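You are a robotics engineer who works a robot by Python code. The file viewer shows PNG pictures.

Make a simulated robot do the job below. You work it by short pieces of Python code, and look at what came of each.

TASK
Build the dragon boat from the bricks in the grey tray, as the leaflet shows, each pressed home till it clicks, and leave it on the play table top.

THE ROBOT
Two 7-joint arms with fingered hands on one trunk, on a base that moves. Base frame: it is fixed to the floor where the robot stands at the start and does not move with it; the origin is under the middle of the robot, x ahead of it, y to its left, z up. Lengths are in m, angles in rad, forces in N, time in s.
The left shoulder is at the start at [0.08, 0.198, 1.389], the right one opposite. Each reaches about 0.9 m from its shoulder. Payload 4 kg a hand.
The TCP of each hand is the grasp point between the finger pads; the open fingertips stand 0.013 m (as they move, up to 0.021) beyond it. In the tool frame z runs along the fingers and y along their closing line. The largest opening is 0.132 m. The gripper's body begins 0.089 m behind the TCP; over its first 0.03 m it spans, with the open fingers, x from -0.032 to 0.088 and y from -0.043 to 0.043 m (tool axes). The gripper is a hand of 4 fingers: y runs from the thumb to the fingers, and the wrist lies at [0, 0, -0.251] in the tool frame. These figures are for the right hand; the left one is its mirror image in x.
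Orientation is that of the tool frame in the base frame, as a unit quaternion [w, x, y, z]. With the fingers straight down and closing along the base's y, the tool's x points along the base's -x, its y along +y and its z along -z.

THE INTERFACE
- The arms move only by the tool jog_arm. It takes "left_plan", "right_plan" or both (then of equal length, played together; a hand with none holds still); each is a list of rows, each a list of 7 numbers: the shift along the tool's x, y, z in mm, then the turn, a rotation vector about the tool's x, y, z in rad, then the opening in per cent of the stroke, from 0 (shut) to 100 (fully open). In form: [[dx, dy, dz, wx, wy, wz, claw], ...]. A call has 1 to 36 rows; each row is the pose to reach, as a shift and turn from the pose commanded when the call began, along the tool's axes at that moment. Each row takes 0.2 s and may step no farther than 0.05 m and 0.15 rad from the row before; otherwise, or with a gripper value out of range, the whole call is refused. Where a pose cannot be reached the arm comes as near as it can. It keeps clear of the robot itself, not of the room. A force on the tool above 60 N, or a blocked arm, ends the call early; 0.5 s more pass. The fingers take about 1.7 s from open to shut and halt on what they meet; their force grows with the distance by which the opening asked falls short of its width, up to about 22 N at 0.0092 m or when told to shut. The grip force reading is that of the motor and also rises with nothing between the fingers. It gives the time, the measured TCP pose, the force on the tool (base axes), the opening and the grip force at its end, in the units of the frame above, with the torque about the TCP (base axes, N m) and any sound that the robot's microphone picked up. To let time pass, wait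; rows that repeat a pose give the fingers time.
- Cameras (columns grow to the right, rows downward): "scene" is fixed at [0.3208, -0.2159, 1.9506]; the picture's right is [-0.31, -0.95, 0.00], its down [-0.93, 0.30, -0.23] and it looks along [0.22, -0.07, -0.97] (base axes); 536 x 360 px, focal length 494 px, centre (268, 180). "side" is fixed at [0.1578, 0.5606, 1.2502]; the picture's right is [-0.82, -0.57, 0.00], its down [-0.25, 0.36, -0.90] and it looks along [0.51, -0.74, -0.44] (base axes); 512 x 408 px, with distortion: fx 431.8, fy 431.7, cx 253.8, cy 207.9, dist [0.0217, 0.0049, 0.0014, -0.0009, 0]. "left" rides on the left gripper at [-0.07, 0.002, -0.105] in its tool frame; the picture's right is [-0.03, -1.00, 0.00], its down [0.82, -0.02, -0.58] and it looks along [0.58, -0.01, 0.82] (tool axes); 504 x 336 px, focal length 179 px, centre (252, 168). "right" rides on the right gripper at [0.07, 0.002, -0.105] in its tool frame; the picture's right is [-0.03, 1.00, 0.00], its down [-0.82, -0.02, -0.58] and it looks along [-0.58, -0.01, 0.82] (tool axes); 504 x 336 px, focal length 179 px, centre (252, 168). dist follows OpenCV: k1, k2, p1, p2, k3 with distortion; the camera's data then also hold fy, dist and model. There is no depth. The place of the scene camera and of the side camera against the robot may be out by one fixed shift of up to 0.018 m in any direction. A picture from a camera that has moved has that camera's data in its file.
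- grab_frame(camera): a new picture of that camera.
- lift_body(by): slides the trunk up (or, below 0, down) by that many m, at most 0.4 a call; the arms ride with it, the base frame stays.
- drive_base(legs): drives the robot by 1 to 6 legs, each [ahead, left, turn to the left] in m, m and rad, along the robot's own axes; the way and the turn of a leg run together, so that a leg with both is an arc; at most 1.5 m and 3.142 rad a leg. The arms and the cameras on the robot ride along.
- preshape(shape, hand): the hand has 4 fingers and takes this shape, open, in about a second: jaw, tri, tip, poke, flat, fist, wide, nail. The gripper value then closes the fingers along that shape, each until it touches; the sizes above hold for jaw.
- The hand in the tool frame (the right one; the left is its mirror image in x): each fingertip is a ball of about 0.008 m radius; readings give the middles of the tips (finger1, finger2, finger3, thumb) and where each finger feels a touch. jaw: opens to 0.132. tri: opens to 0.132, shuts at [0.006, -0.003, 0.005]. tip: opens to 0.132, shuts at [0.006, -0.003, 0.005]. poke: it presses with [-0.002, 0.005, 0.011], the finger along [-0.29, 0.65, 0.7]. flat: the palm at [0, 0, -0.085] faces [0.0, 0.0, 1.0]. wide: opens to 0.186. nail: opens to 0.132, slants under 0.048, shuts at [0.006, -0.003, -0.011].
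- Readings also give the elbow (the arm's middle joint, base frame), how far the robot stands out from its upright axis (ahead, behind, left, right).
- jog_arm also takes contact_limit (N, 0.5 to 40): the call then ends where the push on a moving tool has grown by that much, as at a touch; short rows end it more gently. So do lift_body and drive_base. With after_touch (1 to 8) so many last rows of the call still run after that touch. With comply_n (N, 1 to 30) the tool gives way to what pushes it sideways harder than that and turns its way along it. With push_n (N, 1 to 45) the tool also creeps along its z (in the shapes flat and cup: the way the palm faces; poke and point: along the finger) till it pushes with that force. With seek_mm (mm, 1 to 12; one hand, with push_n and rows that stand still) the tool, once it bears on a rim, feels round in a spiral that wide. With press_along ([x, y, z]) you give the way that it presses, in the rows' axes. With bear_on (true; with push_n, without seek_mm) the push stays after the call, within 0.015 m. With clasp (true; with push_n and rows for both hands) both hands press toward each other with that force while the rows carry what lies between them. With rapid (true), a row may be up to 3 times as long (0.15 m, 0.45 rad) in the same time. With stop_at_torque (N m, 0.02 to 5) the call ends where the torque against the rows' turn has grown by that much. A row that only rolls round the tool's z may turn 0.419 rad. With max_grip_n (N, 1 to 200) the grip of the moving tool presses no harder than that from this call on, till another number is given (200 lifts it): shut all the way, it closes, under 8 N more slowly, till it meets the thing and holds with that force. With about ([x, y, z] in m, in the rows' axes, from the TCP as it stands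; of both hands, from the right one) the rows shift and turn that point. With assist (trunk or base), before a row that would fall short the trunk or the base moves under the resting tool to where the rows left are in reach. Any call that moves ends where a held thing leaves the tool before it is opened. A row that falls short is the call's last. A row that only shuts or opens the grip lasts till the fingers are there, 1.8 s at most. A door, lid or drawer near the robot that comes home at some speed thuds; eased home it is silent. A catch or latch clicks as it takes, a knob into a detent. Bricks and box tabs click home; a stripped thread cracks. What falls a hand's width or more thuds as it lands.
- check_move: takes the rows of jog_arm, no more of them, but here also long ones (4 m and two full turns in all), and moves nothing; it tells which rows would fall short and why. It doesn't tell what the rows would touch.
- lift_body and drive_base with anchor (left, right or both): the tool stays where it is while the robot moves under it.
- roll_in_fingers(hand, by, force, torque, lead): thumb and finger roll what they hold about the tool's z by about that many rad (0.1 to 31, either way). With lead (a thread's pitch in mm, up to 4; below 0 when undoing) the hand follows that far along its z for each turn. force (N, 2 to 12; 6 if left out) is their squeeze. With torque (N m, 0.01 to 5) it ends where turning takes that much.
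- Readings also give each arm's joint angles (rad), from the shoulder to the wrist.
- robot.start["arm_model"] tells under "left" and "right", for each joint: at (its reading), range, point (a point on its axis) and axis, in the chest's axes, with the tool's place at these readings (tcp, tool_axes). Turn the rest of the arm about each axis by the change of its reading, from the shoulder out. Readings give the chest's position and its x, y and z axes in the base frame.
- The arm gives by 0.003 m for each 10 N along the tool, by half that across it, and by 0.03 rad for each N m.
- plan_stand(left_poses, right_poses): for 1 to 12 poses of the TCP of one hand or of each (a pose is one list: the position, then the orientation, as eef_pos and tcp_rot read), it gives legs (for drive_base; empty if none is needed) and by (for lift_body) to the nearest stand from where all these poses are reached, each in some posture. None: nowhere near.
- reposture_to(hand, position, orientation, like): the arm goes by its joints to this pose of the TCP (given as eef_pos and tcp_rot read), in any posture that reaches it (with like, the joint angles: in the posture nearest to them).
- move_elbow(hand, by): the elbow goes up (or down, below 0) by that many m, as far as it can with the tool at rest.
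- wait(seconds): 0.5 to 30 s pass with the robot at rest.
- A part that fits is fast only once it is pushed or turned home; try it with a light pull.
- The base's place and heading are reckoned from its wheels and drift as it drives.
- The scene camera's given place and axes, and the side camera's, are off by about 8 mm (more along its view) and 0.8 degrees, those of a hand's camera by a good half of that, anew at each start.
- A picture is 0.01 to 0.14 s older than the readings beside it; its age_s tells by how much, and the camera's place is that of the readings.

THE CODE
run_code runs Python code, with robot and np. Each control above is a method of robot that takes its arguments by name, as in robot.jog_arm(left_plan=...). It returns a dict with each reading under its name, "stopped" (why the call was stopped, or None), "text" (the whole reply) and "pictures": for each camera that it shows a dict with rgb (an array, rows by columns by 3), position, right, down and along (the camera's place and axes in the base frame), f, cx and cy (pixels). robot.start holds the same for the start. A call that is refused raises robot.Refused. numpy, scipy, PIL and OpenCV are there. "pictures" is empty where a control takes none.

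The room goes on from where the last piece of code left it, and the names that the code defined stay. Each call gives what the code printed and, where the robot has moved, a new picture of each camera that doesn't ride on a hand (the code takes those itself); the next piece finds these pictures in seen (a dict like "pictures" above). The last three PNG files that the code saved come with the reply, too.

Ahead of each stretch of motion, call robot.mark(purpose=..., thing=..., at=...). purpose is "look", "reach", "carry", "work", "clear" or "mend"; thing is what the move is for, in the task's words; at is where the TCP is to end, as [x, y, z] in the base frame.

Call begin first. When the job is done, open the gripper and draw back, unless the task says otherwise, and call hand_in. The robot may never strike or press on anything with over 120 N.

Request:
begin()

```text
The code runs in /workdir/runs/start0.
clock: 0.0
left_eef_pos: [0.6302, 0.0822, 1.0597]
left_tcp_rot: [0.0, -0.001, 1.0, -0.001]
left_force: [-0.3, -0.1, -0.1]
left_moment: [-0.01, -0.01, -0.04]
left_finger_gap: 0.1317
left_finger_force: 0.0
left_shape: jaw
left_fingertips: [[-0.0179, 0.0735, 0.0052], [0.0179, 0.0732, 0.0042], [0.0179, -0.0738, 0.0055], [-0.0181, -0.0745, 0.0055]]
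left_joint angles: [-0.206, 0.66, 0.442, 0.922, 1.972, 2.724, -2.534]
left_elbow: [0.3408, 0.143, 1.2128]
right_eef_pos: [0.3661, -0.2773, 0.9799]
right_tcp_rot: [0.0, -0.001, 1.0, 0.0]
right_force: [0.4, 0.6, 0.3]
right_moment: [0.01, -0.02, -0.01]
right_finger_gap: 0.1319
right_finger_force: 0.0
right_shape: jaw
right_fingertips: [[0.0175, 0.0739, 0.0047], [-0.0179, 0.0743, 0.0042], [-0.0179, -0.0737, 0.0051], [0.0179, -0.0738, 0.005]]
right_joint angles: [0.272, -0.703, 1.213, 1.518, 1.962, 2.737, 0.117]
right_elbow: [0.0816, -0.1974, 1.131]
trunk travel left (down, up): [-0.798, 0.042]
robot x, y, heading: [0.0005, 0.0055, 0.003]
stands out: [0.725, 0.275, 0.277, 0.36]
chest position: [0.0038, -0.001, 1.3882]
chest axes: [[1.0, 0.0, -0.0023], [0.0, 1.0, 0.0005], [0.0023, -0.0005, 1.0]]
at 0 s; pictures: scene, side
```

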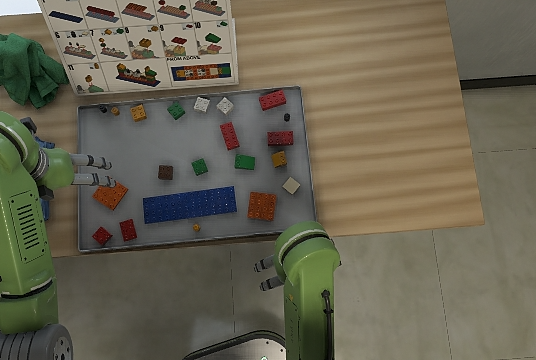

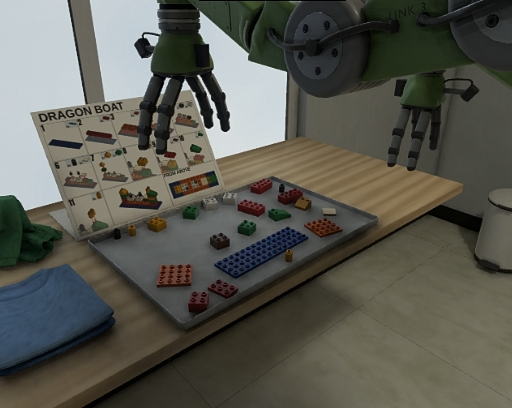

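```python
from PIL import Image
import cv2, os
print(os.getcwd())
print(robot.start.keys())
def save(rgb,name,scale=1,crop=None):
    im=Image.fromarray(np.asarray(rgb).astype(np.uint8))
    if crop: im=im.crop(crop)
    if scale!=1: im=im.resize((int(im.width*scale),int(im.height*scale)),Image.LANCZOS)
    im.save(name)
P={}
for c in ['scene','side','left','right']:
    r=robot.grab_frame(camera=c)
    P[c]=r['pictures'][c]
    print(c,{k:v for k,v in P[c].items() if k!='rgb'})
print(r['text'])
save(P['scene']['rgb'],'scene.png',3)
save(P['left']['rgb'],'left.png',3)
save(P['right']['rgb'],'right.png',2)
print(robot.start['arm_model'])
```

```text
/workdir/runs/start0
dict_keys(['stopped', 'text', 'clock', 'left_eef_pos', 'left_tcp_rot', 'left_force', 'left_moment', 'left_finger_gap', 'left_finger_force', 'left_shape', 'left_fingertips', 'left_joint angles', 'left_elbow', 'right_eef_pos', 'right_tcp_rot', 'right_force', 'right_moment', 'right_finger_gap', 'right_finger_force', 'right_shape', 'right_fingertips', 'right_joint angles', 'right_elbow', 'trunk travel left (down, up)', 'robot x, y, heading', 'stands out', 'chest position', 'chest axes', 'pictures', 'arm_model'])
scene {'position': array([ 0.3208, -0.2159,  1.9506]), 'right': array([-0.3095, -0.9509,  0.    ]), 'down': array([-0.926 ,  0.3014, -0.2272]), 'along': array([ 0.2161, -0.0703, -0.9738]), 'f': 494.5, 'cx': 268.0, 'cy': 180.0, 'age_s': 0.081}
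side {'position': array([0.1578, 0.5606, 1.2502]), 'right': array([-0.8203, -0.572 ,  0.    ]), 'down': array([-0.251 ,  0.3599, -0.8986]), 'along': array([ 0.514 , -0.7371, -0.4388]), 'f': 431.8, 'cx': 253.8, 'cy': 207.9, 'fy': 431.7, 'dist': array([ 0.0217,  0.0049,  0.0014, -0.0009,  0.    ]), 'model': 'radial', 'age_s': 0.072}
left {'position': array([0.6992, 0.0842, 1.1645]), 'right': array([ 2.570e-02, -9.997e-01, -4.000e-04]), 'down': array([-0.8151, -0.0212,  0.5788]), 'along': array([-0.5786, -0.0145, -0.8154]), 'f': 178.9, 'cx': 252.0, 'cy': 168.0, 'age_s': 0.03}
right {'position': array([ 0.2975, -0.274 ,  1.0855]), 'right': array([0.0264, 0.9997, 0.0026]), 'down': array([ 0.8164, -0.0231,  0.577 ]), 'along': array([ 0.5768, -0.0131, -0.8167]), 'f': 178.9, 'cx': 252.0, 'cy': 168.0, 'age_s': 0.026}
taken
{'left': {'at': [-0.20595, 0.65956, 0.44227, 0.92084, 1.97135, 2.72411, -2.53492], 'range': [[-1.8675, 1.8675], [-1.15192, 2.16421], [-0.45379, 1.65806], [0.03491, 2.56563], [-2.86234, 2.86234], [-2.86234, 2.86234], [-3.00197, 3.00197]], 'point': [[0.0766, 0.1983, 0.1003], [0.0768, 0.1982, 0.0002], [0.1779, 0.1771, -0.1323], [0.3405, 0.1431, -0.1756], [0.4419, 0.122, -0.1651], [0.6244, 0.0839, -0.0741], [0.6247, 0.0838, -0.1441]], 'axis': [[-0.0023, 0.0005, 1.0], [-0.2044, -0.9789, 0.0], [-0.2044, -0.9789, 0.0], [-0.2044, -0.9789, 0.0], [-0.8796, 0.1837, -0.4388], [-0.7134, 0.4939, 0.4971], [-0.0038, 0.0008, 1.0]], 'slides': [False, False, False, False, False, False, False], 'tcp': [0.6254, 0.0837, -0.3255], 'tool_axes': [[-1.0, -0.0002, -0.0038], [-0.0002, 1.0, -0.0008], [0.0038, -0.0008, -1.0]]}, 'right': {'at': [0.27192, -0.70389, 1.213, 1.51756, 1.96088, 2.7365, 0.11781], 'range': [[-1.8675, 1.8675], [-1.15192, 2.16421], [-0.45379, 1.65806], [0.03491, 2.56563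], [-2.86234, 2.86234], [-2.86234, 2.86234], [-3.00197, 3.00197]], 'point': [[0.0766, -0.1968, 0.1005], [0.0768, -0.1968, 0.0004], [-0.0276, -0.1677, -0.1279], [0.0819, -0.1982, -0.2567], [0.1816, -0.226, -0.2458], [0.3608, -0.276, -0.154], [0.3611, -0.276, -0.224]], 'axis': [[0.0023, -0.0005, -1.0], [-0.2686, -0.9632, -0.0001], [-0.2686, -0.9632, -0.0001], [-0.2686, -0.9632, -0.0001], [0.8638, -0.241, 0.4424], [0.8619, 0.1016, -0.4969], [0.0039, -0.0004, -1.0]], 'slides': [False, False, False, False, False, False, False], 'tcp': [0.3618, -0.2761, -0.4053], 'tool_axes': [[-1.0, -0.0001, -0.0039], [-0.0001, 1.0, -0.0004], [0.0039, -0.0004, -1.0]]}}
at 0 s; pictures: scene.png, left.png, right.png
```

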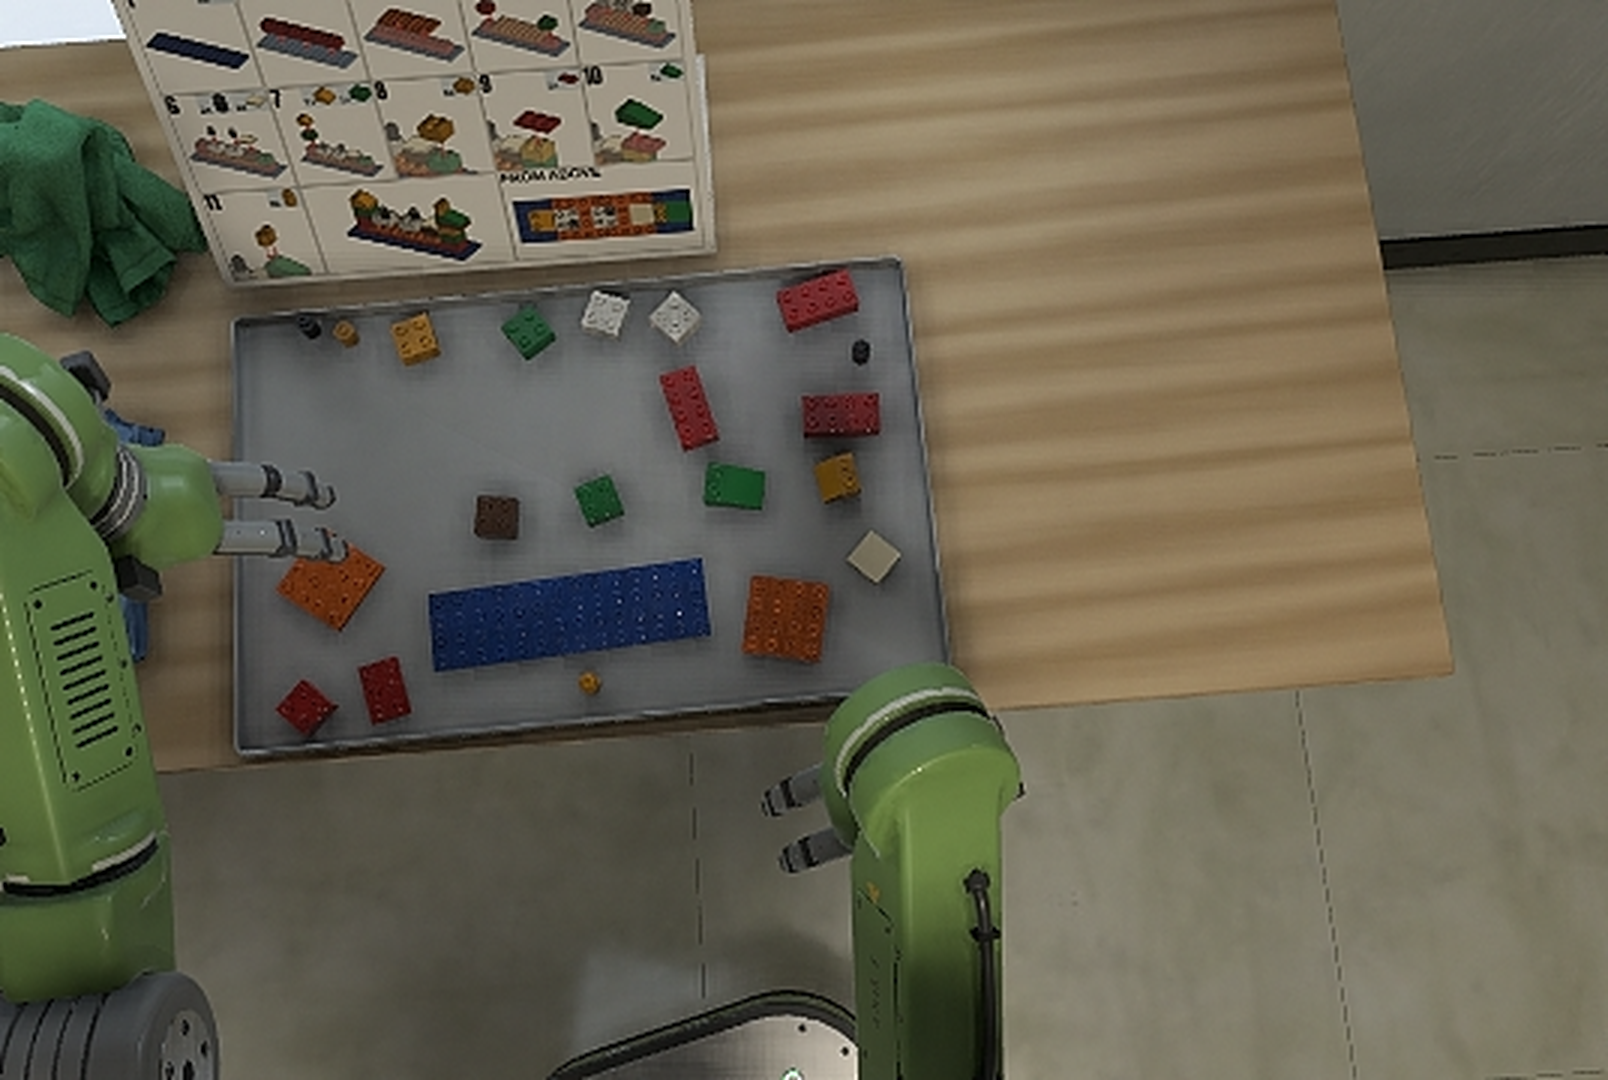

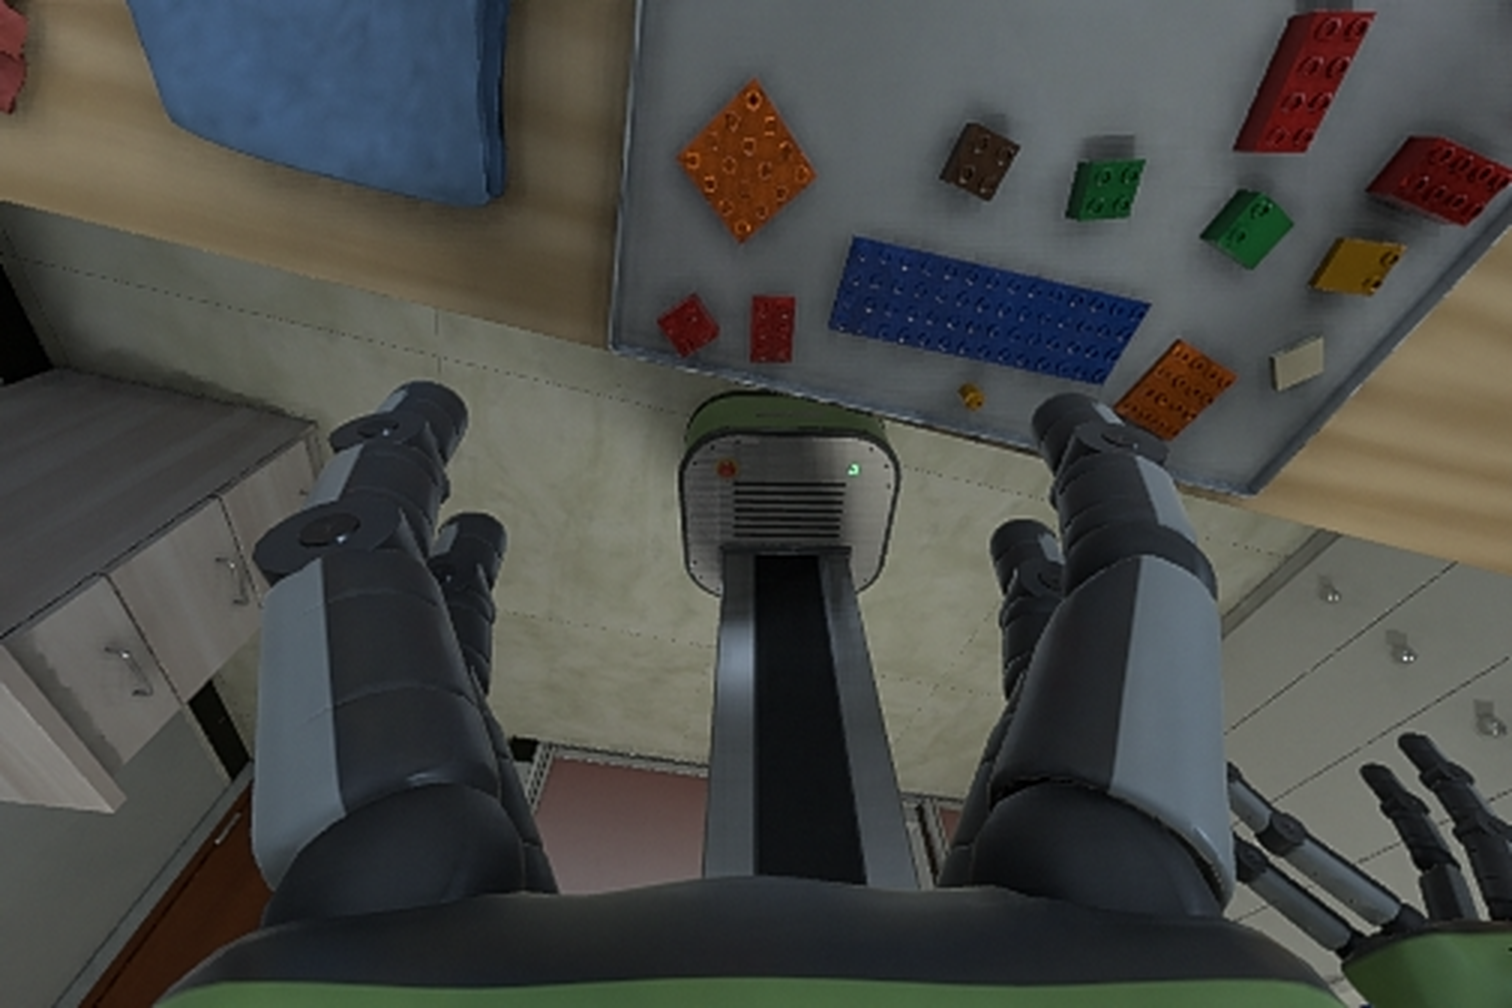

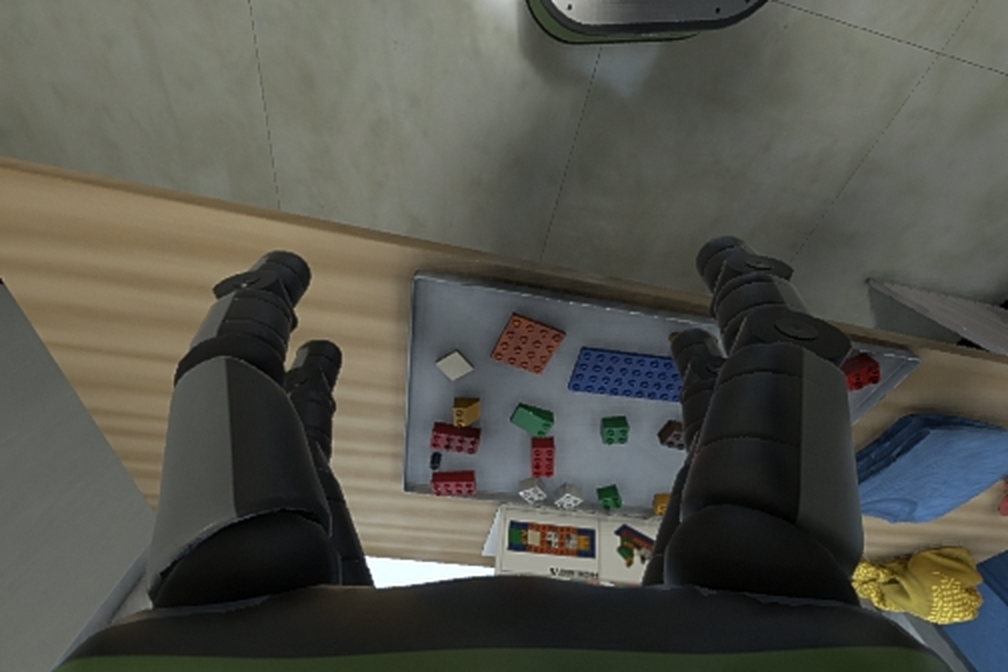

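```python
def avg(c,n=6):
    ims=[robot.grab_frame(camera=c)['pictures'][c]['rgb'].astype(float) for i in range(n)]
    print(c,np.std(ims,axis=0).mean())
    return np.mean(ims,axis=0)
A={c:avg(c) for c in ['scene','side']}
save(A['scene'],'a.png',7,(35,0,245,100))
save(A['side'],'b.png',7,(25,85,235,245))
save(A['side'],'c.png',5,(80,165,390,335))
```

```text
scene 0.6729569332544516
side 0.662183144182782
at 0 s; pictures: a.png, b.png, c.png
```

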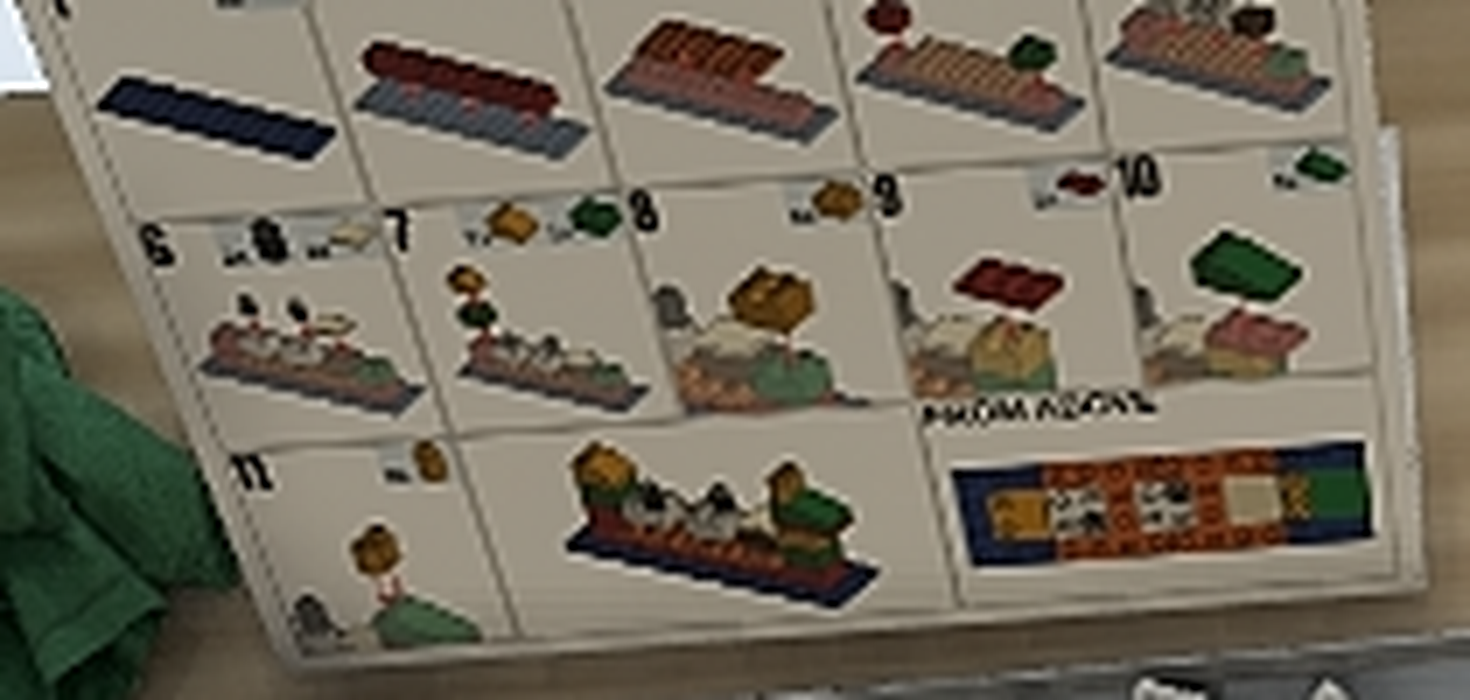

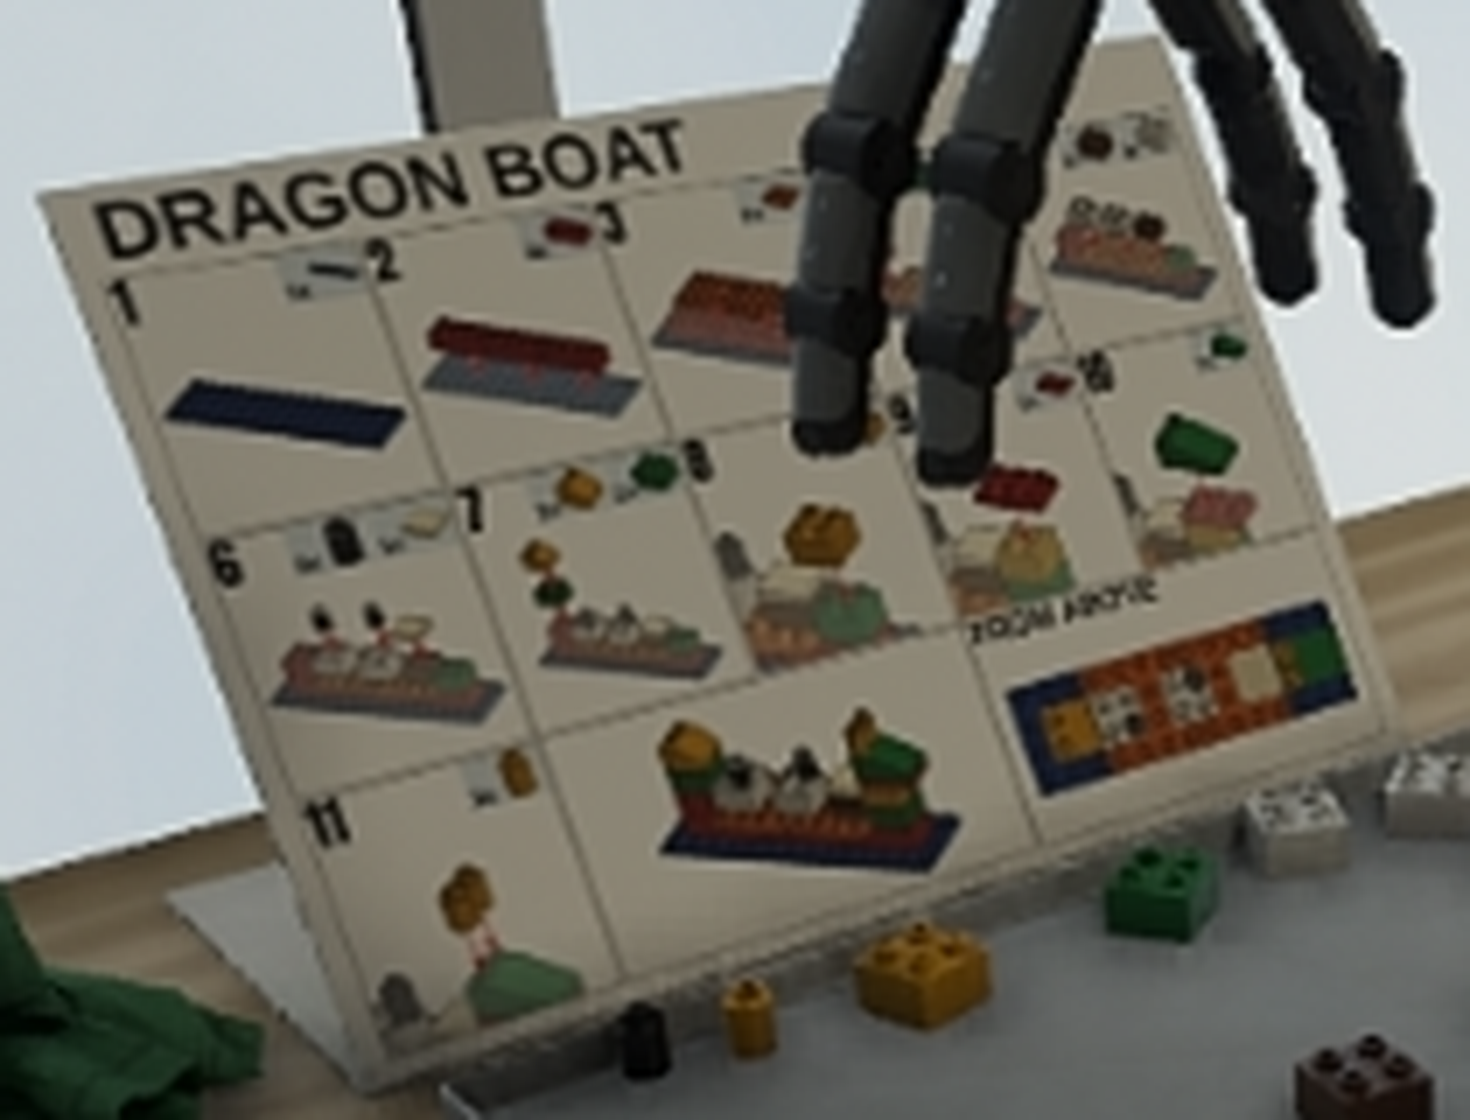

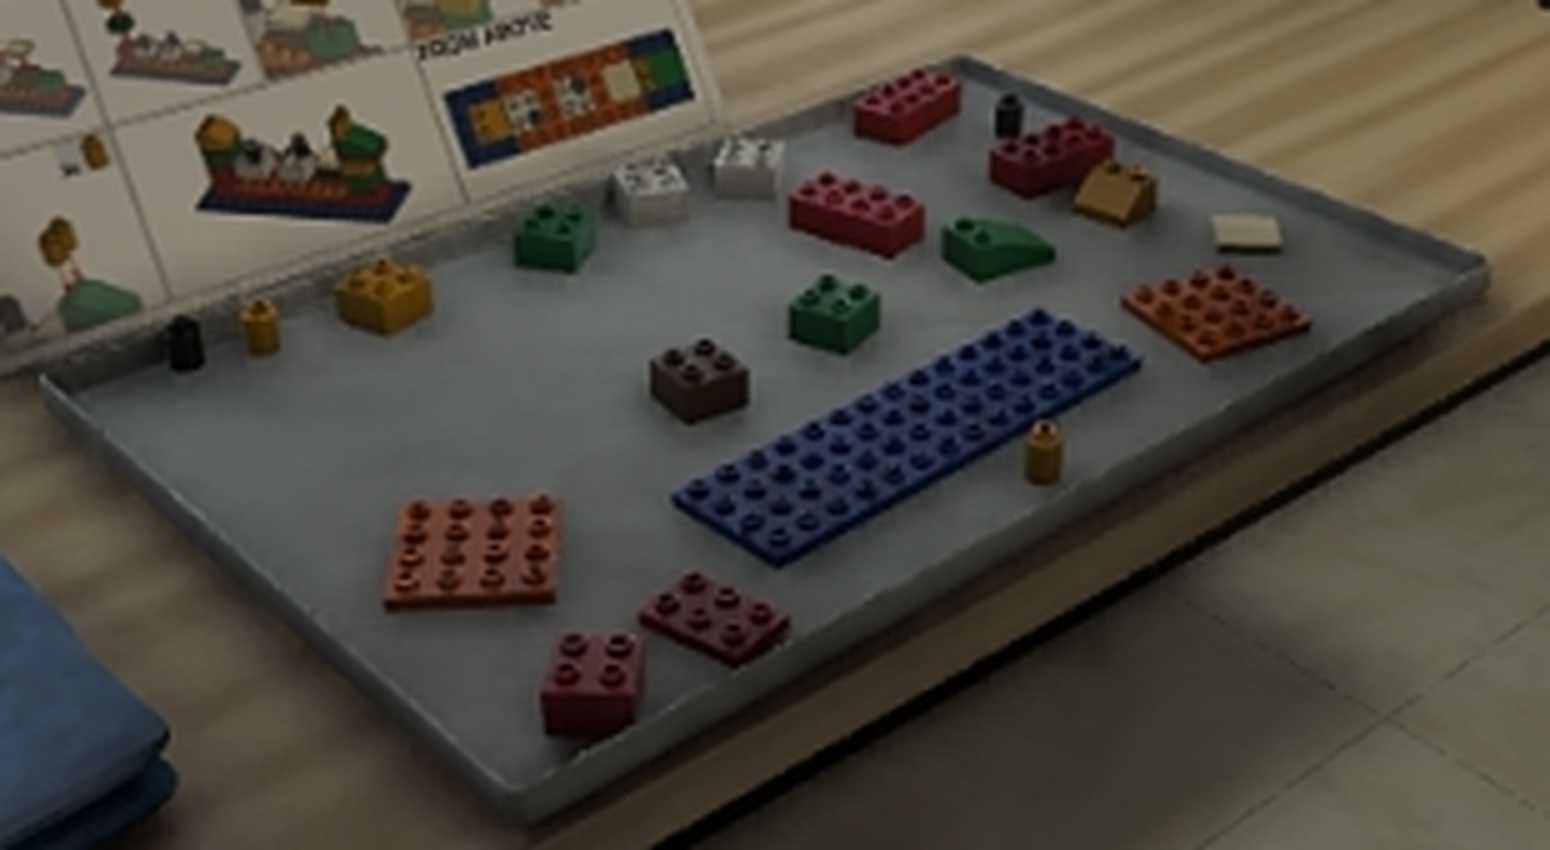

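```python
from scipy.spatial.transform import Rotation as Rot
from scipy.optimize import least_squares
def camR(c):
    R=np.array([c['right'],c['down'],c['along']],float)
    U,_,Vt=np.linalg.svd(R); return U@Vt
def proj(c,X):
    X=np.atleast_2d(np.asarray(X,float))
    q=(X-c['position'])@camR(c).T
    x=q[:,0]/q[:,2]; y=q[:,1]/q[:,2]
    if 'dist' in c:
        k1,k2,p1,p2,k3=c['dist']; r2=x*x+y*y; d=1+k1*r2+k2*r2*r2+k3*r2**3
        x,y=x*d+2*p1*x*y+p2*(r2+2*x*x), y*d+p1*(r2+2*y*y)+2*p2*x*y
    return np.stack([c['f']*x+c['cx'],c.get('fy',c['f'])*y+c['cy']],1)
def ray(c,uv):
    uv=np.atleast_2d(np.asarray(uv,float))
    x=(uv[:,0]-c['cx'])/c['f']; y=(uv[:,1]-c['cy'])/c.get('fy',c['f'])
    if 'dist' in c:
        k1,k2,p1,p2,k3=c['dist']; x0,y0=x.copy(),y.copy()
        for i in range(8):
            r2=x*x+y*y; d=1+k1*r2+k2*r2*r2+k3*r2**3
            x,y=(x0-2*p1*x*y-p2*(r2+2*x*x))/d,(y0-p1*(r2+2*y*y)-2*p2*x*y)/d
    d=np.stack([x,y,np.ones_like(x)],1)@camR(c)
    return d/np.linalg.norm(d,axis=1,keepdims=True)
def onz(c,uv,z):
    d=ray(c,uv); t=(z-c['position'][2])/d[:,2]
    return c['position']+d*t[:,None]
def tri(obs):
    M=np.zeros((3,3)); b=np.zeros(3)
    for c,uv in obs:
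        d=ray(c,uv)[0]; Q=np.eye(3)-np.outer(d,d); M+=Q; b+=Q@c['position']
    X=np.linalg.solve(M,b)
    return X,[np.round(proj(c,X)[0]-uv,1) for c,uv in obs]
np.set_printoptions(precision=4,suppress=True,linewidth=160)
S,D,L,Rr=P['scene'],P['side'],P['left'],P['right']
sd=lambda u,v:(80+u/5,165+v/5)
pts={'blue FL':[(S,(429/3,595/3)),(D,sd(672,497)),(L,(853/3,237/3))],
'blue FR':[(S,(703/3,558/3)),(D,sd(1040,310)),(L,(1151/3,303/3)),(Rr,(568/2,387/2))],
'blue NR':[(S,(710/3,633/3)),(D,sd(1141,358)),(L,(1105/3,385/3)),(Rr,(582/2,347/2))],
'blue NL':[(S,(435/3,670/3)),(D,sd(779,558)),(L,(831/3,329/3))],
'tray NL':[(S,(237/3,753/3)),(D,sd(520,800)),(L,(610/3,350/3))],
'tray FR':[(S,(901/3,259/3)),(D,sd(960,57)),(Rr,(404/2,490/2))],
'tray FL':[(S,(233/3,320/3)),(D,sd(42,372))],
'tray NR':[(D,sd(1490,258)),(L,(1253/3,495/3)),(Rr,(414/2,271/2))],
'leaf BL':[(S,(35+290/7,668/7)),(D,(25+365/7,85+1088/7))],
'leaf BR':[(S,(35+1425/7,585/7)),(D,(25+1402/7,85+735/7))],
'leaf 6':[(S,(35+160/7,245/7)),(D,(25+228/7,85+565/7))],
'leaf 10':[(S,(35+1138/7,178/7)),(D,(25+1097/7,85+375/7))],
'leaf blue':[(S,(35+215/7,118/7)),(D,(25+285/7,85+412/7))],
'table NR':[(S,(1452/3,673/3)),(D,(464,183))],
}
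T={}
for k,o in pts.items():
    T[k],e=tri(o); print(k,T[k],e)
print(np.linalg.norm(T['blue FL']-T['blue FR']),np.linalg.norm(T['blue NL']-T['blue NR']),np.linalg.norm(T['blue FL']-T['blue NL']))
```

```text
blue FL [0.6374 0.0095 0.7654] [array([-3. , -0.3]), array([0.3, 1.9]), array([3.8, 0.6])]
blue FR [ 0.5982 -0.2094  0.7663] [array([-3.8, -0.2]), array([-0.2,  1.2]), array([2.7, 1.5]), array([-2.4, -0.8])]
blue NR [ 0.537  -0.1978  0.7676] [array([-3.4, -0.4]), array([0.5, 0.6]), array([1.6, 0.8]), array([-2.2, -0.8])]
blue NL [0.5759 0.0193 0.7669] [array([-2.6, -0.3]), array([0.5, 1.7]), array([2.9, 0.5])]
tray NL [0.5584 0.1821 0.7765] [array([-2.6, -0.4]), array([-0.4,  1.1]), array([3. , 0.8])]
tray FR [ 0.7932 -0.4461  0.7754] [array([-3.9, -0.2]), array([ 0.3, -0.7]), array([-2.8, -1.1])]
tray FL [0.912  0.0987 0.7782] [array([-0.8, -0.5]), array([1. , 0.4])]
tray NR [ 0.4409 -0.3625  0.7751] [array([-0.6,  1.2]), array([0.6, 1. ]), array([-0.3,  0.7])]
leaf BL [0.9522 0.0999 0.7624] [array([-1.2, -0.8]), array([1.6, 0.6])]
leaf BR [ 0.8554 -0.3067  0.7624] [array([-1.1, -1.2]), array([1.4, 0.5])]
leaf 6 [1.0308 0.066  0.912 ] [array([-0.5, -0.3]), array([0.6, 0.3])]
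leaf 10 [ 0.956  -0.2489  0.9091] [array([-0.4, -0.3]), array([0.4, 0.2])]
leaf blue [1.0435 0.0291 0.9503] [array([-0.6, -0.4]), array([0.6, 0.3])]
table NR [ 0.3218 -0.767   0.7545] [array([-0.8, -1.3]), array([1.4, 0.1])]
0.22240235052787555 0.22062661420865404 0.0622673021447341
at 0 s; pictures: none, as the robot has not moved
```

```python
e=(T['tray NL']-T['tray NR'])[:2]+(T['tray FL']-T['tray FR'])[:2]; e/=np.linalg.norm(e)
Vv=np.array([e[0],e[1],0]); Uu=np.array([e[1],-e[0],0]); TH=np.arctan2(Uu[1],Uu[0]); print(Uu,Vv,np.degrees(TH))
uv=lambda X:np.array([X@Uu,X@Vv,X[2]])
xyz=lambda u,v,z:u*Uu+v*Vv+np.array([0,0,z])
for k in T: print(k,uv(T[k]))
sp={'black1':(309,327),'yround1':(346,334),'yellow':(415,338),'green1':(528,332),'white1':(606,313),'white2':(675,316),'redA':(818,300),'black2':(861,351),'redB':(689,407),'redC':(841,415),'brown':(496,517),'green2':(599,500),'gslope':(735,486),'yslope':(838,478),'tile':(874,557),'orangeR':(786,618),'orangeL':(331,580),'blue':(570,614),'yround2':(589,683),'red22':(306,708),'redplate':(385,690)}
for k,p in sp.items():
    X=onz(S,(p[0]/3-3.3,p[1]/3-.3),0.772)[0]; print(k,X,uv(X))
# base geometry
print('base front',tri([(S,(262,331)),(Rr,(300,20)),(L,(262,143))]))
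for z in (0.25,0.3,0.35): print(z,onz(L,[(262,183),(262,143),(262,131)],z))
def qd(yaw):
    R=Rot.from_euler('z',yaw)*Rot.from_quat([0,1,0,0]); q=R.as_quat(); return [q[3],q[0],q[1],q[2]]
poses=[list(xyz(u,v,z))+qd(TH) for u,v,z in [(0.85,0.25,0.775),(0.85,0.25,0.86),(0.54,0.25,0.775),(0.535,0.02,0.775),(0.85,-0.19,0.775),(0.54,-0.34,0.79),(0.76,-0.34,0.9)]]
r=robot.plan_stand(right_poses=poses); print(r['text'])
save(A['side'],'a.png',2.5)
```

```text
[ 0.9773 -0.2121  0.    ] [0.2121 0.9773 0.    ] -12.242839130938714
blue FL [0.6209 0.1445 0.7654]
blue FR [ 0.629  -0.0778  0.7663]
blue NR [ 0.5667 -0.0795  0.7676]
blue NL [0.5587 0.141  0.7669]
tray NL [0.5071 0.2964 0.7765]
tray FR [ 0.8697 -0.2677  0.7754]
tray FL [0.8704 0.2898 0.7782]
tray NR [ 0.5078 -0.2608  0.7751]
leaf BL [0.9093 0.2995 0.7624]
leaf BR [ 0.9009 -0.1183  0.7624]
leaf 6 [0.9934 0.2831 0.912 ]
leaf 10 [ 0.987  -0.0405  0.9091]
leaf blue [1.0136 0.2498 0.9503]
table NR [ 0.4772 -0.6813  0.7545]
black1 [0.8906 0.0469 0.772 ] [0.8604 0.2347 0.772 ]
yround1 [0.8748 0.0187 0.772 ] [0.8509 0.2038 0.772 ]
yellow [ 0.8533 -0.0357  0.772 ] [0.8415 0.1461 0.772 ]
green1 [ 0.829  -0.1277  0.772 ] [0.8372 0.051  0.772 ]
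white1 [ 0.8251 -0.195   0.772 ] [ 0.8476 -0.0156  0.772 ]
white2 [ 0.8044 -0.2497  0.772 ] [ 0.8391 -0.0735  0.772 ]
redA [ 0.7807 -0.3692  0.772 ] [ 0.8412 -0.1953  0.772 ]
black2 [ 0.726  -0.3894  0.772 ] [ 0.7921 -0.2266  0.772 ]
redB [ 0.7235 -0.2375  0.772 ] [ 0.7574 -0.0787  0.772 ]
redC [ 0.6776 -0.3557  0.772 ] [ 0.7377 -0.204   0.772 ]
brown [ 0.682  -0.0597  0.772 ] [0.6791 0.0863 0.772 ]
green2 [ 0.6697 -0.1439  0.772 ] [0.685  0.0014 0.772 ]
gslope [ 0.6465 -0.2536  0.772 ] [ 0.6856 -0.1107  0.772 ]
yslope [ 0.6268 -0.3363  0.772 ] [ 0.6838 -0.1958  0.772 ]
tile [ 0.5544 -0.3433  0.772 ] [ 0.6146 -0.218   0.772 ]
orangeR [ 0.5286 -0.2599  0.772 ] [ 0.5717 -0.1419  0.772 ]
orangeL [0.6725 0.0814 0.772 ] [0.64   0.2222 0.772 ]
blue [ 0.5856 -0.0952  0.772 ] [0.5925 0.0311 0.772 ]
yround2 [ 0.5271 -0.0943  0.772 ] [0.5351 0.0196 0.772 ]
red22 [0.5776 0.1251 0.772 ] [0.5379 0.2448 0.772 ]
redplate [0.5721 0.0619 0.772 ] [0.5459 0.1818 0.772 ]
base front (array([ 0.212 , -0.0765,  0.1739]), [array([-22.8,   8.2]), array([ 1.8, -7.1]), array([14.3, -3.3])])
0.25 [[-0.0706 -0.0019  0.25  ]
 [ 0.2265  0.0154  0.25  ]
 [ 0.2996  0.0196  0.25  ]]
0.3 [[-0.0285  0.0028  0.3   ]
 [ 0.2524  0.0192  0.3   ]
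 [ 0.3215  0.0232  0.3   ]]
0.35 [[0.0136 0.0075 0.35  ]
 [0.2782 0.0229 0.35  ]
 [0.3433 0.0267 0.35  ]]
legs: [[0.375, 0.075, 0.0]]
by: -0.1
at 0 s; pictures: scene, side, a.png
```

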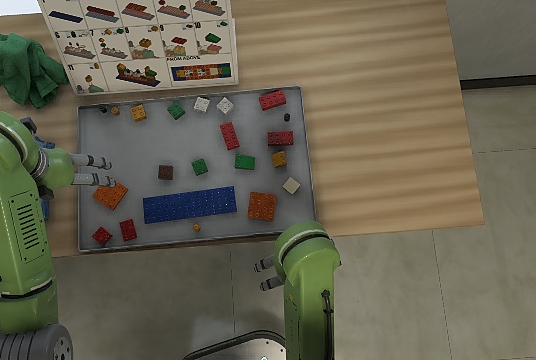

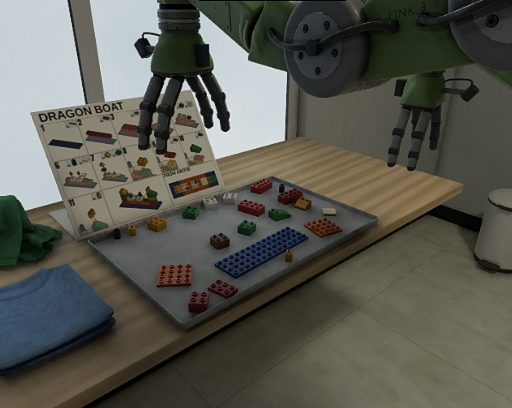

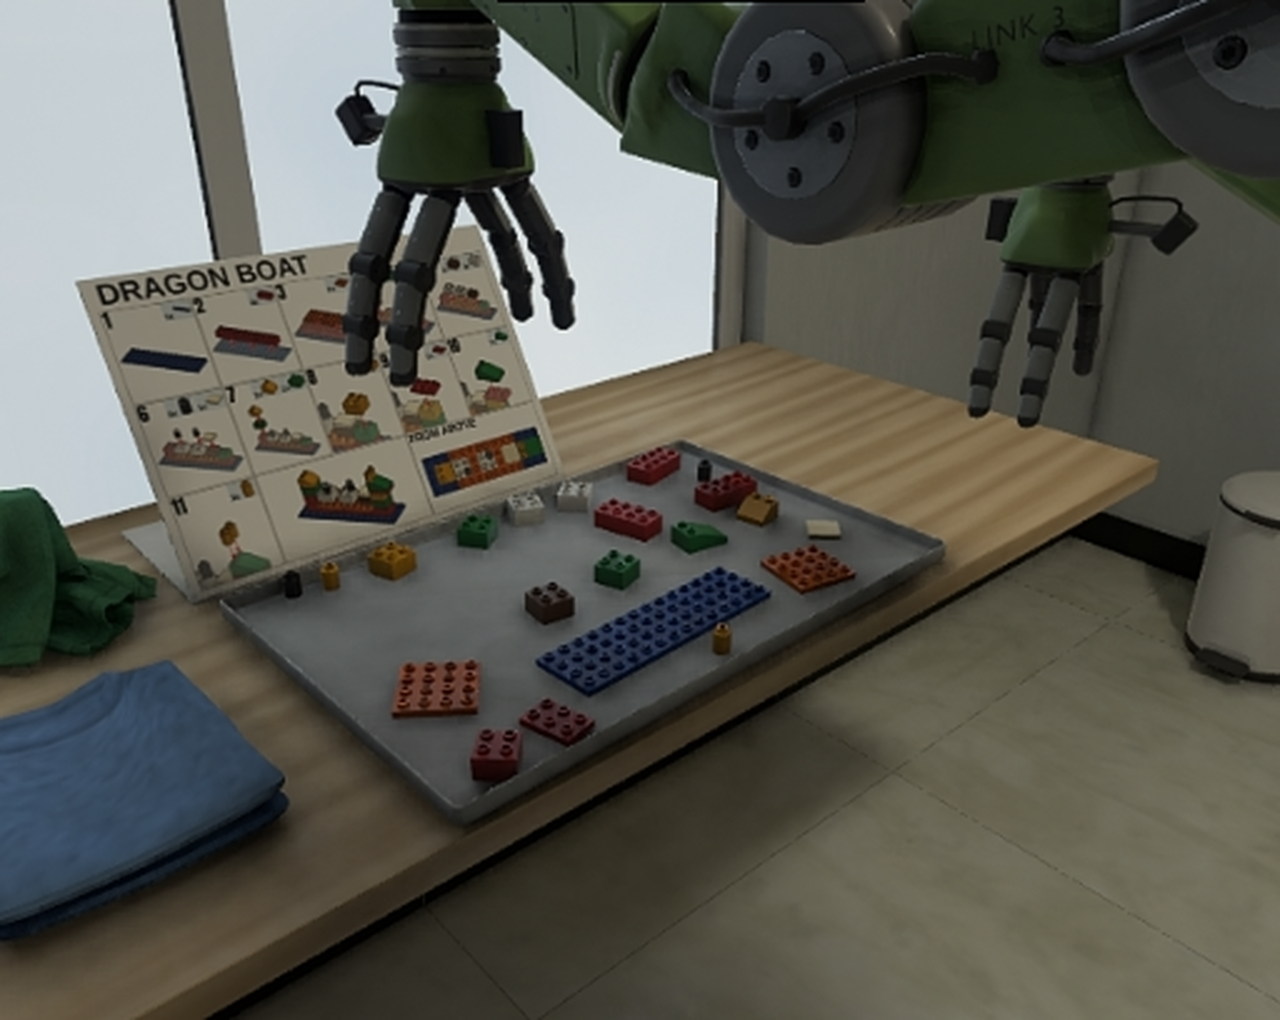

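```python
AM=robot.start['arm_model']
def fk(h,q,links=False):
    m=AM[h]; R=np.eye(3); t=np.zeros(3); pts=[]
    for i in range(7):
        p=np.array(m['point'][i]); a=np.array(m['axis'][i]); a=a/np.linalg.norm(a)
        pts.append(R@p+t)
        Ri=Rot.from_rotvec(a*(q[i]-m['at'][i])).as_matrix()
        t=t+R@(p-Ri@p); R=R@Ri
    out=(R@np.array(m['tcp'])+t, R@np.array(m['tool_axes']).T)
    return out+(np.array(pts),) if links else out
def Rdown(yaw,tilt=0):
    return (Rot.from_euler('z',yaw)*Rot.from_euler('y',-tilt)*Rot.from_quat([0,1,0,0])).as_matrix()
def ik(h,p,R,q0=None,margin=0.05):
    m=AM[h]; lo,hi=np.array(m['range']).T; q0=np.array(m['at']) if q0 is None else q0
    def f(q):
        a,B=fk(h,q); return np.r_[(a-p)*10,Rot.from_matrix(B@R.T).as_rotvec(),0.001*(q-q0)]
    s=least_squares(f,np.clip(q0,lo+margin+1e-3,hi-margin-1e-3),bounds=(lo+margin,hi-margin),max_nfev=60)
    return s.x,np.linalg.norm(s.fun[:6])
tg={'black1':(0.86,0.235,0.775),'black1 up':(0.84,0.22,0.85),'red22':(0.538,0.245,0.775),'yround2':(0.535,0.02,0.775),'yround2 up':(0.535,0.02,0.86),'orangeR':(0.572,-0.142,0.768),'orangeR up':(0.572,-0.142,0.86),'siteN':(0.57,-0.35,0.78),'siteF':(0.74,-0.35,0.78),'siteF up':(0.74,-0.35,0.91)}
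for bx,by,dz in [(0.27,0.08,-0.13),(0.25,0.08,-0.13),(0.29,0.05,-0.13),(0.27,0.08,-0.09)]:
    print(bx,by,dz)
    for k,t in tg.items():
        p=xyz(*t)-np.array([bx+0.004,by,1.388+dz])
        q,er=ik('right',p,Rdown(TH)); pts=fk('right',q,True)[2]
        print('  %-10s err %.3f'%(k,er),np.round(q,2),'sh-wr %.3f'%np.linalg.norm(pts[5]-pts[1]),'elbow z %.2f'%(pts[3][2]+1.388+dz))
```

```text
0.27 0.08 -0.13
  black1     err 0.000 [-0.3   0.65  0.27  0.68  2.5   1.96  1.44] sh-wr 0.610 elbow z 1.05
  black1 up  err 0.000 [-0.29  0.48  0.5   0.89  2.24  2.38  1.18] sh-wr 0.562 elbow z 1.05
  red22      err 0.000 [-0.82 -0.34  0.68  1.59  2.16  2.5   1.62] sh-wr 0.405 elbow z 0.95
  yround2    err 0.000 [-0.13 -0.9   0.72  2.01  2.29  2.31  1.06] sh-wr 0.292 elbow z 0.98
  yround2 up err 0.000 [-0.13 -1.03  1.01  2.06  1.89  2.81  0.66] sh-wr 0.231 elbow z 1.00
  orangeR    err 0.000 [ 0.68 -0.82  0.88  1.76  2.3   2.3   0.27] sh-wr 0.331 elbow z 0.98
  orangeR up err 0.000 [ 0.68 -0.99  1.25  1.76  1.99  2.71 -0.05] sh-wr 0.272 elbow z 1.01
  siteN      err 0.000 [ 1.21 -0.36  0.96  1.24  2.27  2.34 -0.29] sh-wr 0.434 elbow z 0.98
  siteF      err 0.000 [0.91 0.17 0.66 0.93 2.36 2.2  0.1 ] sh-wr 0.535 elbow z 1.01
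  siteF up   err 0.000 [ 0.91  0.14  1.05  0.82  1.99  2.7  -0.27] sh-wr 0.494 elbow z 1.06
0.25 0.08 -0.13
  black1     err 0.000 [-0.29  0.81  0.15  0.57  2.56  1.85  1.48] sh-wr 0.628 elbow z 1.08
  black1 up  err 0.000 [-0.28  0.58  0.43  0.81  2.3   2.3   1.22] sh-wr 0.580 elbow z 1.06
  red22      err 0.000 [-0.78 -0.3   0.68  1.54  2.17  2.48  1.59] sh-wr 0.417 elbow z 0.96
  yround2    err 0.000 [-0.12 -0.84  0.75  1.95  2.27  2.35  1.02] sh-wr 0.305 elbow z 0.98
  yround2 up err 0.000 [-0.12 -1.    1.09  1.96  1.89  2.81  0.65] sh-wr 0.246 elbow z 1.00
  orangeR    err 0.000 [ 0.63 -0.77  0.89  1.71  2.29  2.32  0.3 ] sh-wr 0.342 elbow z 0.98
  orangeR up err 0.000 [ 0.63 -0.93  1.26  1.69  1.97  2.72 -0.01] sh-wr 0.285 elbow z 1.01
  siteN      err 0.000 [ 1.16 -0.32  0.94  1.22  2.27  2.34 -0.24] sh-wr 0.441 elbow z 0.98
  siteF      err 0.000 [0.88 0.24 0.62 0.89 2.38 2.18 0.14] sh-wr 0.547 elbow z 1.01
  siteF up   err 0.000 [ 0.88  0.21  0.98  0.81  2.01  2.68 -0.22] sh-wr 0.507 elbow z 1.07
0.29 0.05 -0.13
  black1     err 0.000 [-0.36  0.58  0.33  0.72  2.48  2.    1.48] sh-wr 0.601 elbow z 1.04
  black1 up  err 0.000 [-0.35  0.43  0.54  0.92  2.22  2.42  1.22] sh-wr 0.552 elbow z 1.04
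  red22      err 0.000 [-0.92 -0.32  0.69  1.55  2.17  2.48  1.74] sh-wr 0.413 elbow z 0.96
  yround2    err 0.000 [-0.33 -0.93  0.68  2.07  2.3   2.3   1.27] sh-wr 0.285 elbow z 0.99
  yround2 up err 0.000 [-0.33 -1.04  0.96  2.13  1.89  2.81  0.86] sh-wr 0.221 elbow z 1.00
  orangeR    err 0.000 [ 0.62 -0.92  0.84  1.88  2.33  2.25  0.35] sh-wr 0.308 elbow z 0.99
  orangeR up err 0.000 [ 0.62 -1.06  1.15  1.93  1.98  2.71  0.  ] sh-wr 0.244 elbow z 1.01
  siteN      err 0.000 [ 1.23 -0.5   1.01  1.34  2.27  2.35 -0.32] sh-wr 0.405 elbow z 0.98
  siteF      err 0.000 [0.9  0.   0.76 1.04 2.32 2.27 0.06] sh-wr 0.503 elbow z 0.99
  siteF up   err 0.000 [ 0.9  -0.06  1.23  0.85  1.95  2.74 -0.31] sh-wr 0.459 elbow z 1.06
0.27 0.08 -0.09
  black1     err 0.000 [-0.3   0.72  0.16  0.58  2.6   1.77  1.53] sh-wr 0.626 elbow z 1.09
  black1 up  err 0.000 [-0.29  0.48  0.45  0.84  2.36  2.21  1.29] sh-wr 0.574 elbow z 1.08
  red22      err 0.000 [-0.82 -0.36  0.66  1.49  2.33  2.26  1.79] sh-wr 0.429 elbow z 0.99
  yround2    err 0.000 [-0.13 -0.9   0.7   1.9   2.42  2.1   1.2 ] sh-wr 0.325 elbow z 1.02
  yround2 up err 0.000 [-0.13 -0.9   0.77  2.11  2.06  2.62  0.83] sh-wr 0.258 elbow z 1.02
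  orangeR    err 0.000 [ 0.68 -0.79  0.82  1.68  2.42  2.11  0.38] sh-wr 0.361 elbow z 1.01
  orangeR up err 0.000 [ 0.68 -0.88  1.04  1.8   2.12  2.55  0.08] sh-wr 0.295 elbow z 1.03
  siteN      err 0.000 [ 1.21 -0.32  0.85  1.21  2.38  2.18 -0.19] sh-wr 0.457 elbow z 1.01
  siteF      err 0.000 [0.91 0.2  0.57 0.88 2.46 2.04 0.19] sh-wr 0.553 elbow z 1.04
  siteF up   err 0.000 [ 0.91  0.15  0.89  0.91  2.11  2.56 -0.16] sh-wr 0.504 elbow z 1.08
at 0 s; pictures: none, as the robot has not moved
```

```python
import pickle
ST={'r':robot.start}
def q2R(q): return Rot.from_quat([q[1],q[2],q[3],q[0]]).as_matrix()
def pose(h='right'):
    r=ST['r']; return np.array(r[h+'_eef_pos'],float),q2R(r[h+'_tcp_rot'])
OPEN={'left':100.,'right':100.}
def rounded(W,rad):
    W=[np.asarray(w,float) for w in W]; out=[W[0]]
    for i in range(1,len(W)-1):
        a,b,c=W[i-1],W[i],W[i+1]
        la,lc=np.linalg.norm(a-b),np.linalg.norm(c-b)
        if la<1e-9 or lc<1e-9: continue
        ra=min(rad,la*(0.7 if i==1 else 0.5)); rc=min(rad,lc*(0.7 if i==len(W)-2 else 0.5))
        p0=b+(a-b)/la*ra; p2=b+(c-b)/lc*rc
        for t in np.linspace(0,1,15): out.append((1-t)**2*p0+2*t*(1-t)*b+t*t*p2)
    out.append(W[-1]); return np.array(out)
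def prof(t,a=0.3):
    t=np.clip(t,0,1); tt=np.linspace(0,1,401)
    v=np.minimum(1,np.minimum(np.sin(np.pi/2*np.minimum(tt/a,1)),np.sin(np.pi/2*np.minimum((1-tt)/a,1))))
    s=np.r_[0,np.cumsum((v[1:]+v[:-1])/2)]; return np.interp(t,tt,s/s[-1])
def plan(h,W,R1=None,op=None,step=0.044,n=None,rwin=(0,1),owin=(0,1),rad=0.08,via_yaw=None,nmin=2):
    p0,R0=pose(h); R1=R0 if R1 is None else R1
    C=rounded([p0]+list(W),rad); s=np.r_[0,np.cumsum(np.linalg.norm(np.diff(C,axis=0),axis=1))]; Ln=max(s[-1],1e-9)
    rv=Rot.from_matrix(R0.T@R1).as_rotvec()
    o0=OPEN[h]; o1=o0 if op is None else op
    for N in ([n] if n else range(nmin,37)):
        t=np.arange(0,N+1)/N; f=prof(t)
        X=np.stack([np.interp(f*Ln,s,C[:,k]) for k in range(3)],1)
        g=prof((t-rwin[0])/(rwin[1]-rwin[0]),0.2); k=np.clip((t-owin[0])/(owin[1]-owin[0]),0,1)
        if np.linalg.norm(np.diff(X,axis=0),axis=1).max()<=step and np.diff(g).max()*np.linalg.norm(rv)<=0.145: break
    return [list(R0.T@(X[i]-p0)*1000)+list(rv*g[i])+[float(o0+(o1-o0)*k[i])] for i in range(1,N+1)]
def brief(r,h='right'):
    p=np.array(r[h+'_eef_pos']); R=q2R(r[h+'_tcp_rot'])
    print('t',r['clock'],'stop',r['stopped'],'| pos',p,'uvz',uv(p),'yaw-TH %.2f'%np.degrees(np.arctan2(-R[1,0],-R[0,0])-TH),'z',R[:,2],'| F',r[h+'_force'],'M',r[h+'_moment'],'gap',r[h+'_finger_gap'],'grip',r[h+'_finger_force'])
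    for l in r['text'].split('\n'):
        if not any(l.startswith(x) for x in ('clock','left_','right_eef','right_tcp','right_force','right_moment','right_finger_','right_shape','right_joint','right_elbow','trunk tr','robot x','stands','chest')): print('   ',l)
def jog(rows=None,left=None,**kw):
    a={}
    if rows is not None: a['right_plan']=[[float(x) for x in r] for r in rows]
    if left is not None: a['left_plan']=[[float(x) for x in r] for r in left]
    r=robot.jog_arm(**a,**kw); ST['r']=r
    if rows is not None: OPEN['right']=rows[-1][6]
    if left is not None: OPEN['left']=left[-1][6]
    brief(r); return r
SHOTS=[]
def shot(tag,n=3):
    rs=[robot.grab_frame(camera='right')['pictures']['right'] for i in range(n)]
    c=dict(rs[-1]); c['rgb']=np.mean([x['rgb'].astype(float) for x in rs],0)
    c['p'],c['R']=pose(); c['tag']=tag; c['tips']=ST['r']['right_fingertips']; SHOTS.append(c); return c
look1=xyz(0.923,0.07,1.014)-np.array([0.27,0.08,0])
rr=plan('right',[look1],Rdown(TH,np.radians(45)),n=14)
ll=plan('left',[[0.34,0.32,1.08]],Rdown(0.9),n=14)
print(np.round(rr,2)); 
print(robot.check_move(right_plan=[list(map(float,x)) for x in rr],left_plan=[list(map(float,x)) for x in ll])['text'])
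print(Rdown(TH,np.radians(45)))
```

```text
[[  -4.74    1.17   -0.58    0.     -0.02    0.    100.  ]
 [ -18.31    4.53   -2.22    0.01   -0.07    0.02  100.  ]
 [ -38.84    9.6    -4.71    0.01   -0.13    0.03  100.  ]
 [ -63.48   15.69   -7.71    0.02   -0.19    0.05  100.  ]
 [ -89.13   22.03  -10.82    0.03   -0.26    0.07  100.  ]
 [-114.79   28.37  -13.94    0.04   -0.33    0.09  100.  ]
 [-140.45   34.71  -17.05    0.04   -0.39    0.1   100.  ]
 [-166.1    41.05  -20.16    0.05   -0.46    0.12  100.  ]
 [-191.76   47.39  -23.28    0.06   -0.52    0.14  100.  ]
 [-217.42   53.73  -26.39    0.06   -0.59    0.15  100.  ]
 [-242.05   59.82  -29.39    0.07   -0.65    0.17  100.  ]
 [-262.58   64.89  -31.88    0.08   -0.72    0.19  100.  ]
 [-276.15   68.25  -33.52    0.08   -0.76    0.2   100.  ]
 [-280.89   69.42  -34.1     0.08   -0.78    0.2   100.  ]]
left hand would fall short: row 9, 10, 11, 12, 13, 14 (row 9: joint 3, 6 at its end (1 is at the shoulder); short by 0.035 m and 0.07 rad; no clear posture reaches the last pose from here; it does with the base -0.141 m ahead and 0.141 to the left; it does with the tool turned by [0.524, 0.052, 0.0] rad about the base axes; with assist the robot looks for a place from which the rows are in reach)
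left fingertips at the last pose, as now bent (base frame): [[0.292, 0.382, 1.077], [0.27, 0.354, 1.077], [0.386, 0.261, 1.077], [0.408, 0.289, 1.077]]
right fingertips at the last pose, as now bent (base frame): [[0.653, -0.133, 1.0], [0.678, -0.138, 1.025], [0.646, -0.283, 1.025], [0.621, -0.278, 1.0]]
[[-0.691   0.2121  0.691 ]
 [ 0.1499  0.9773 -0.1499]
 [-0.7071  0.     -0.7071]]
at 0 s; pictures: scene, side
```

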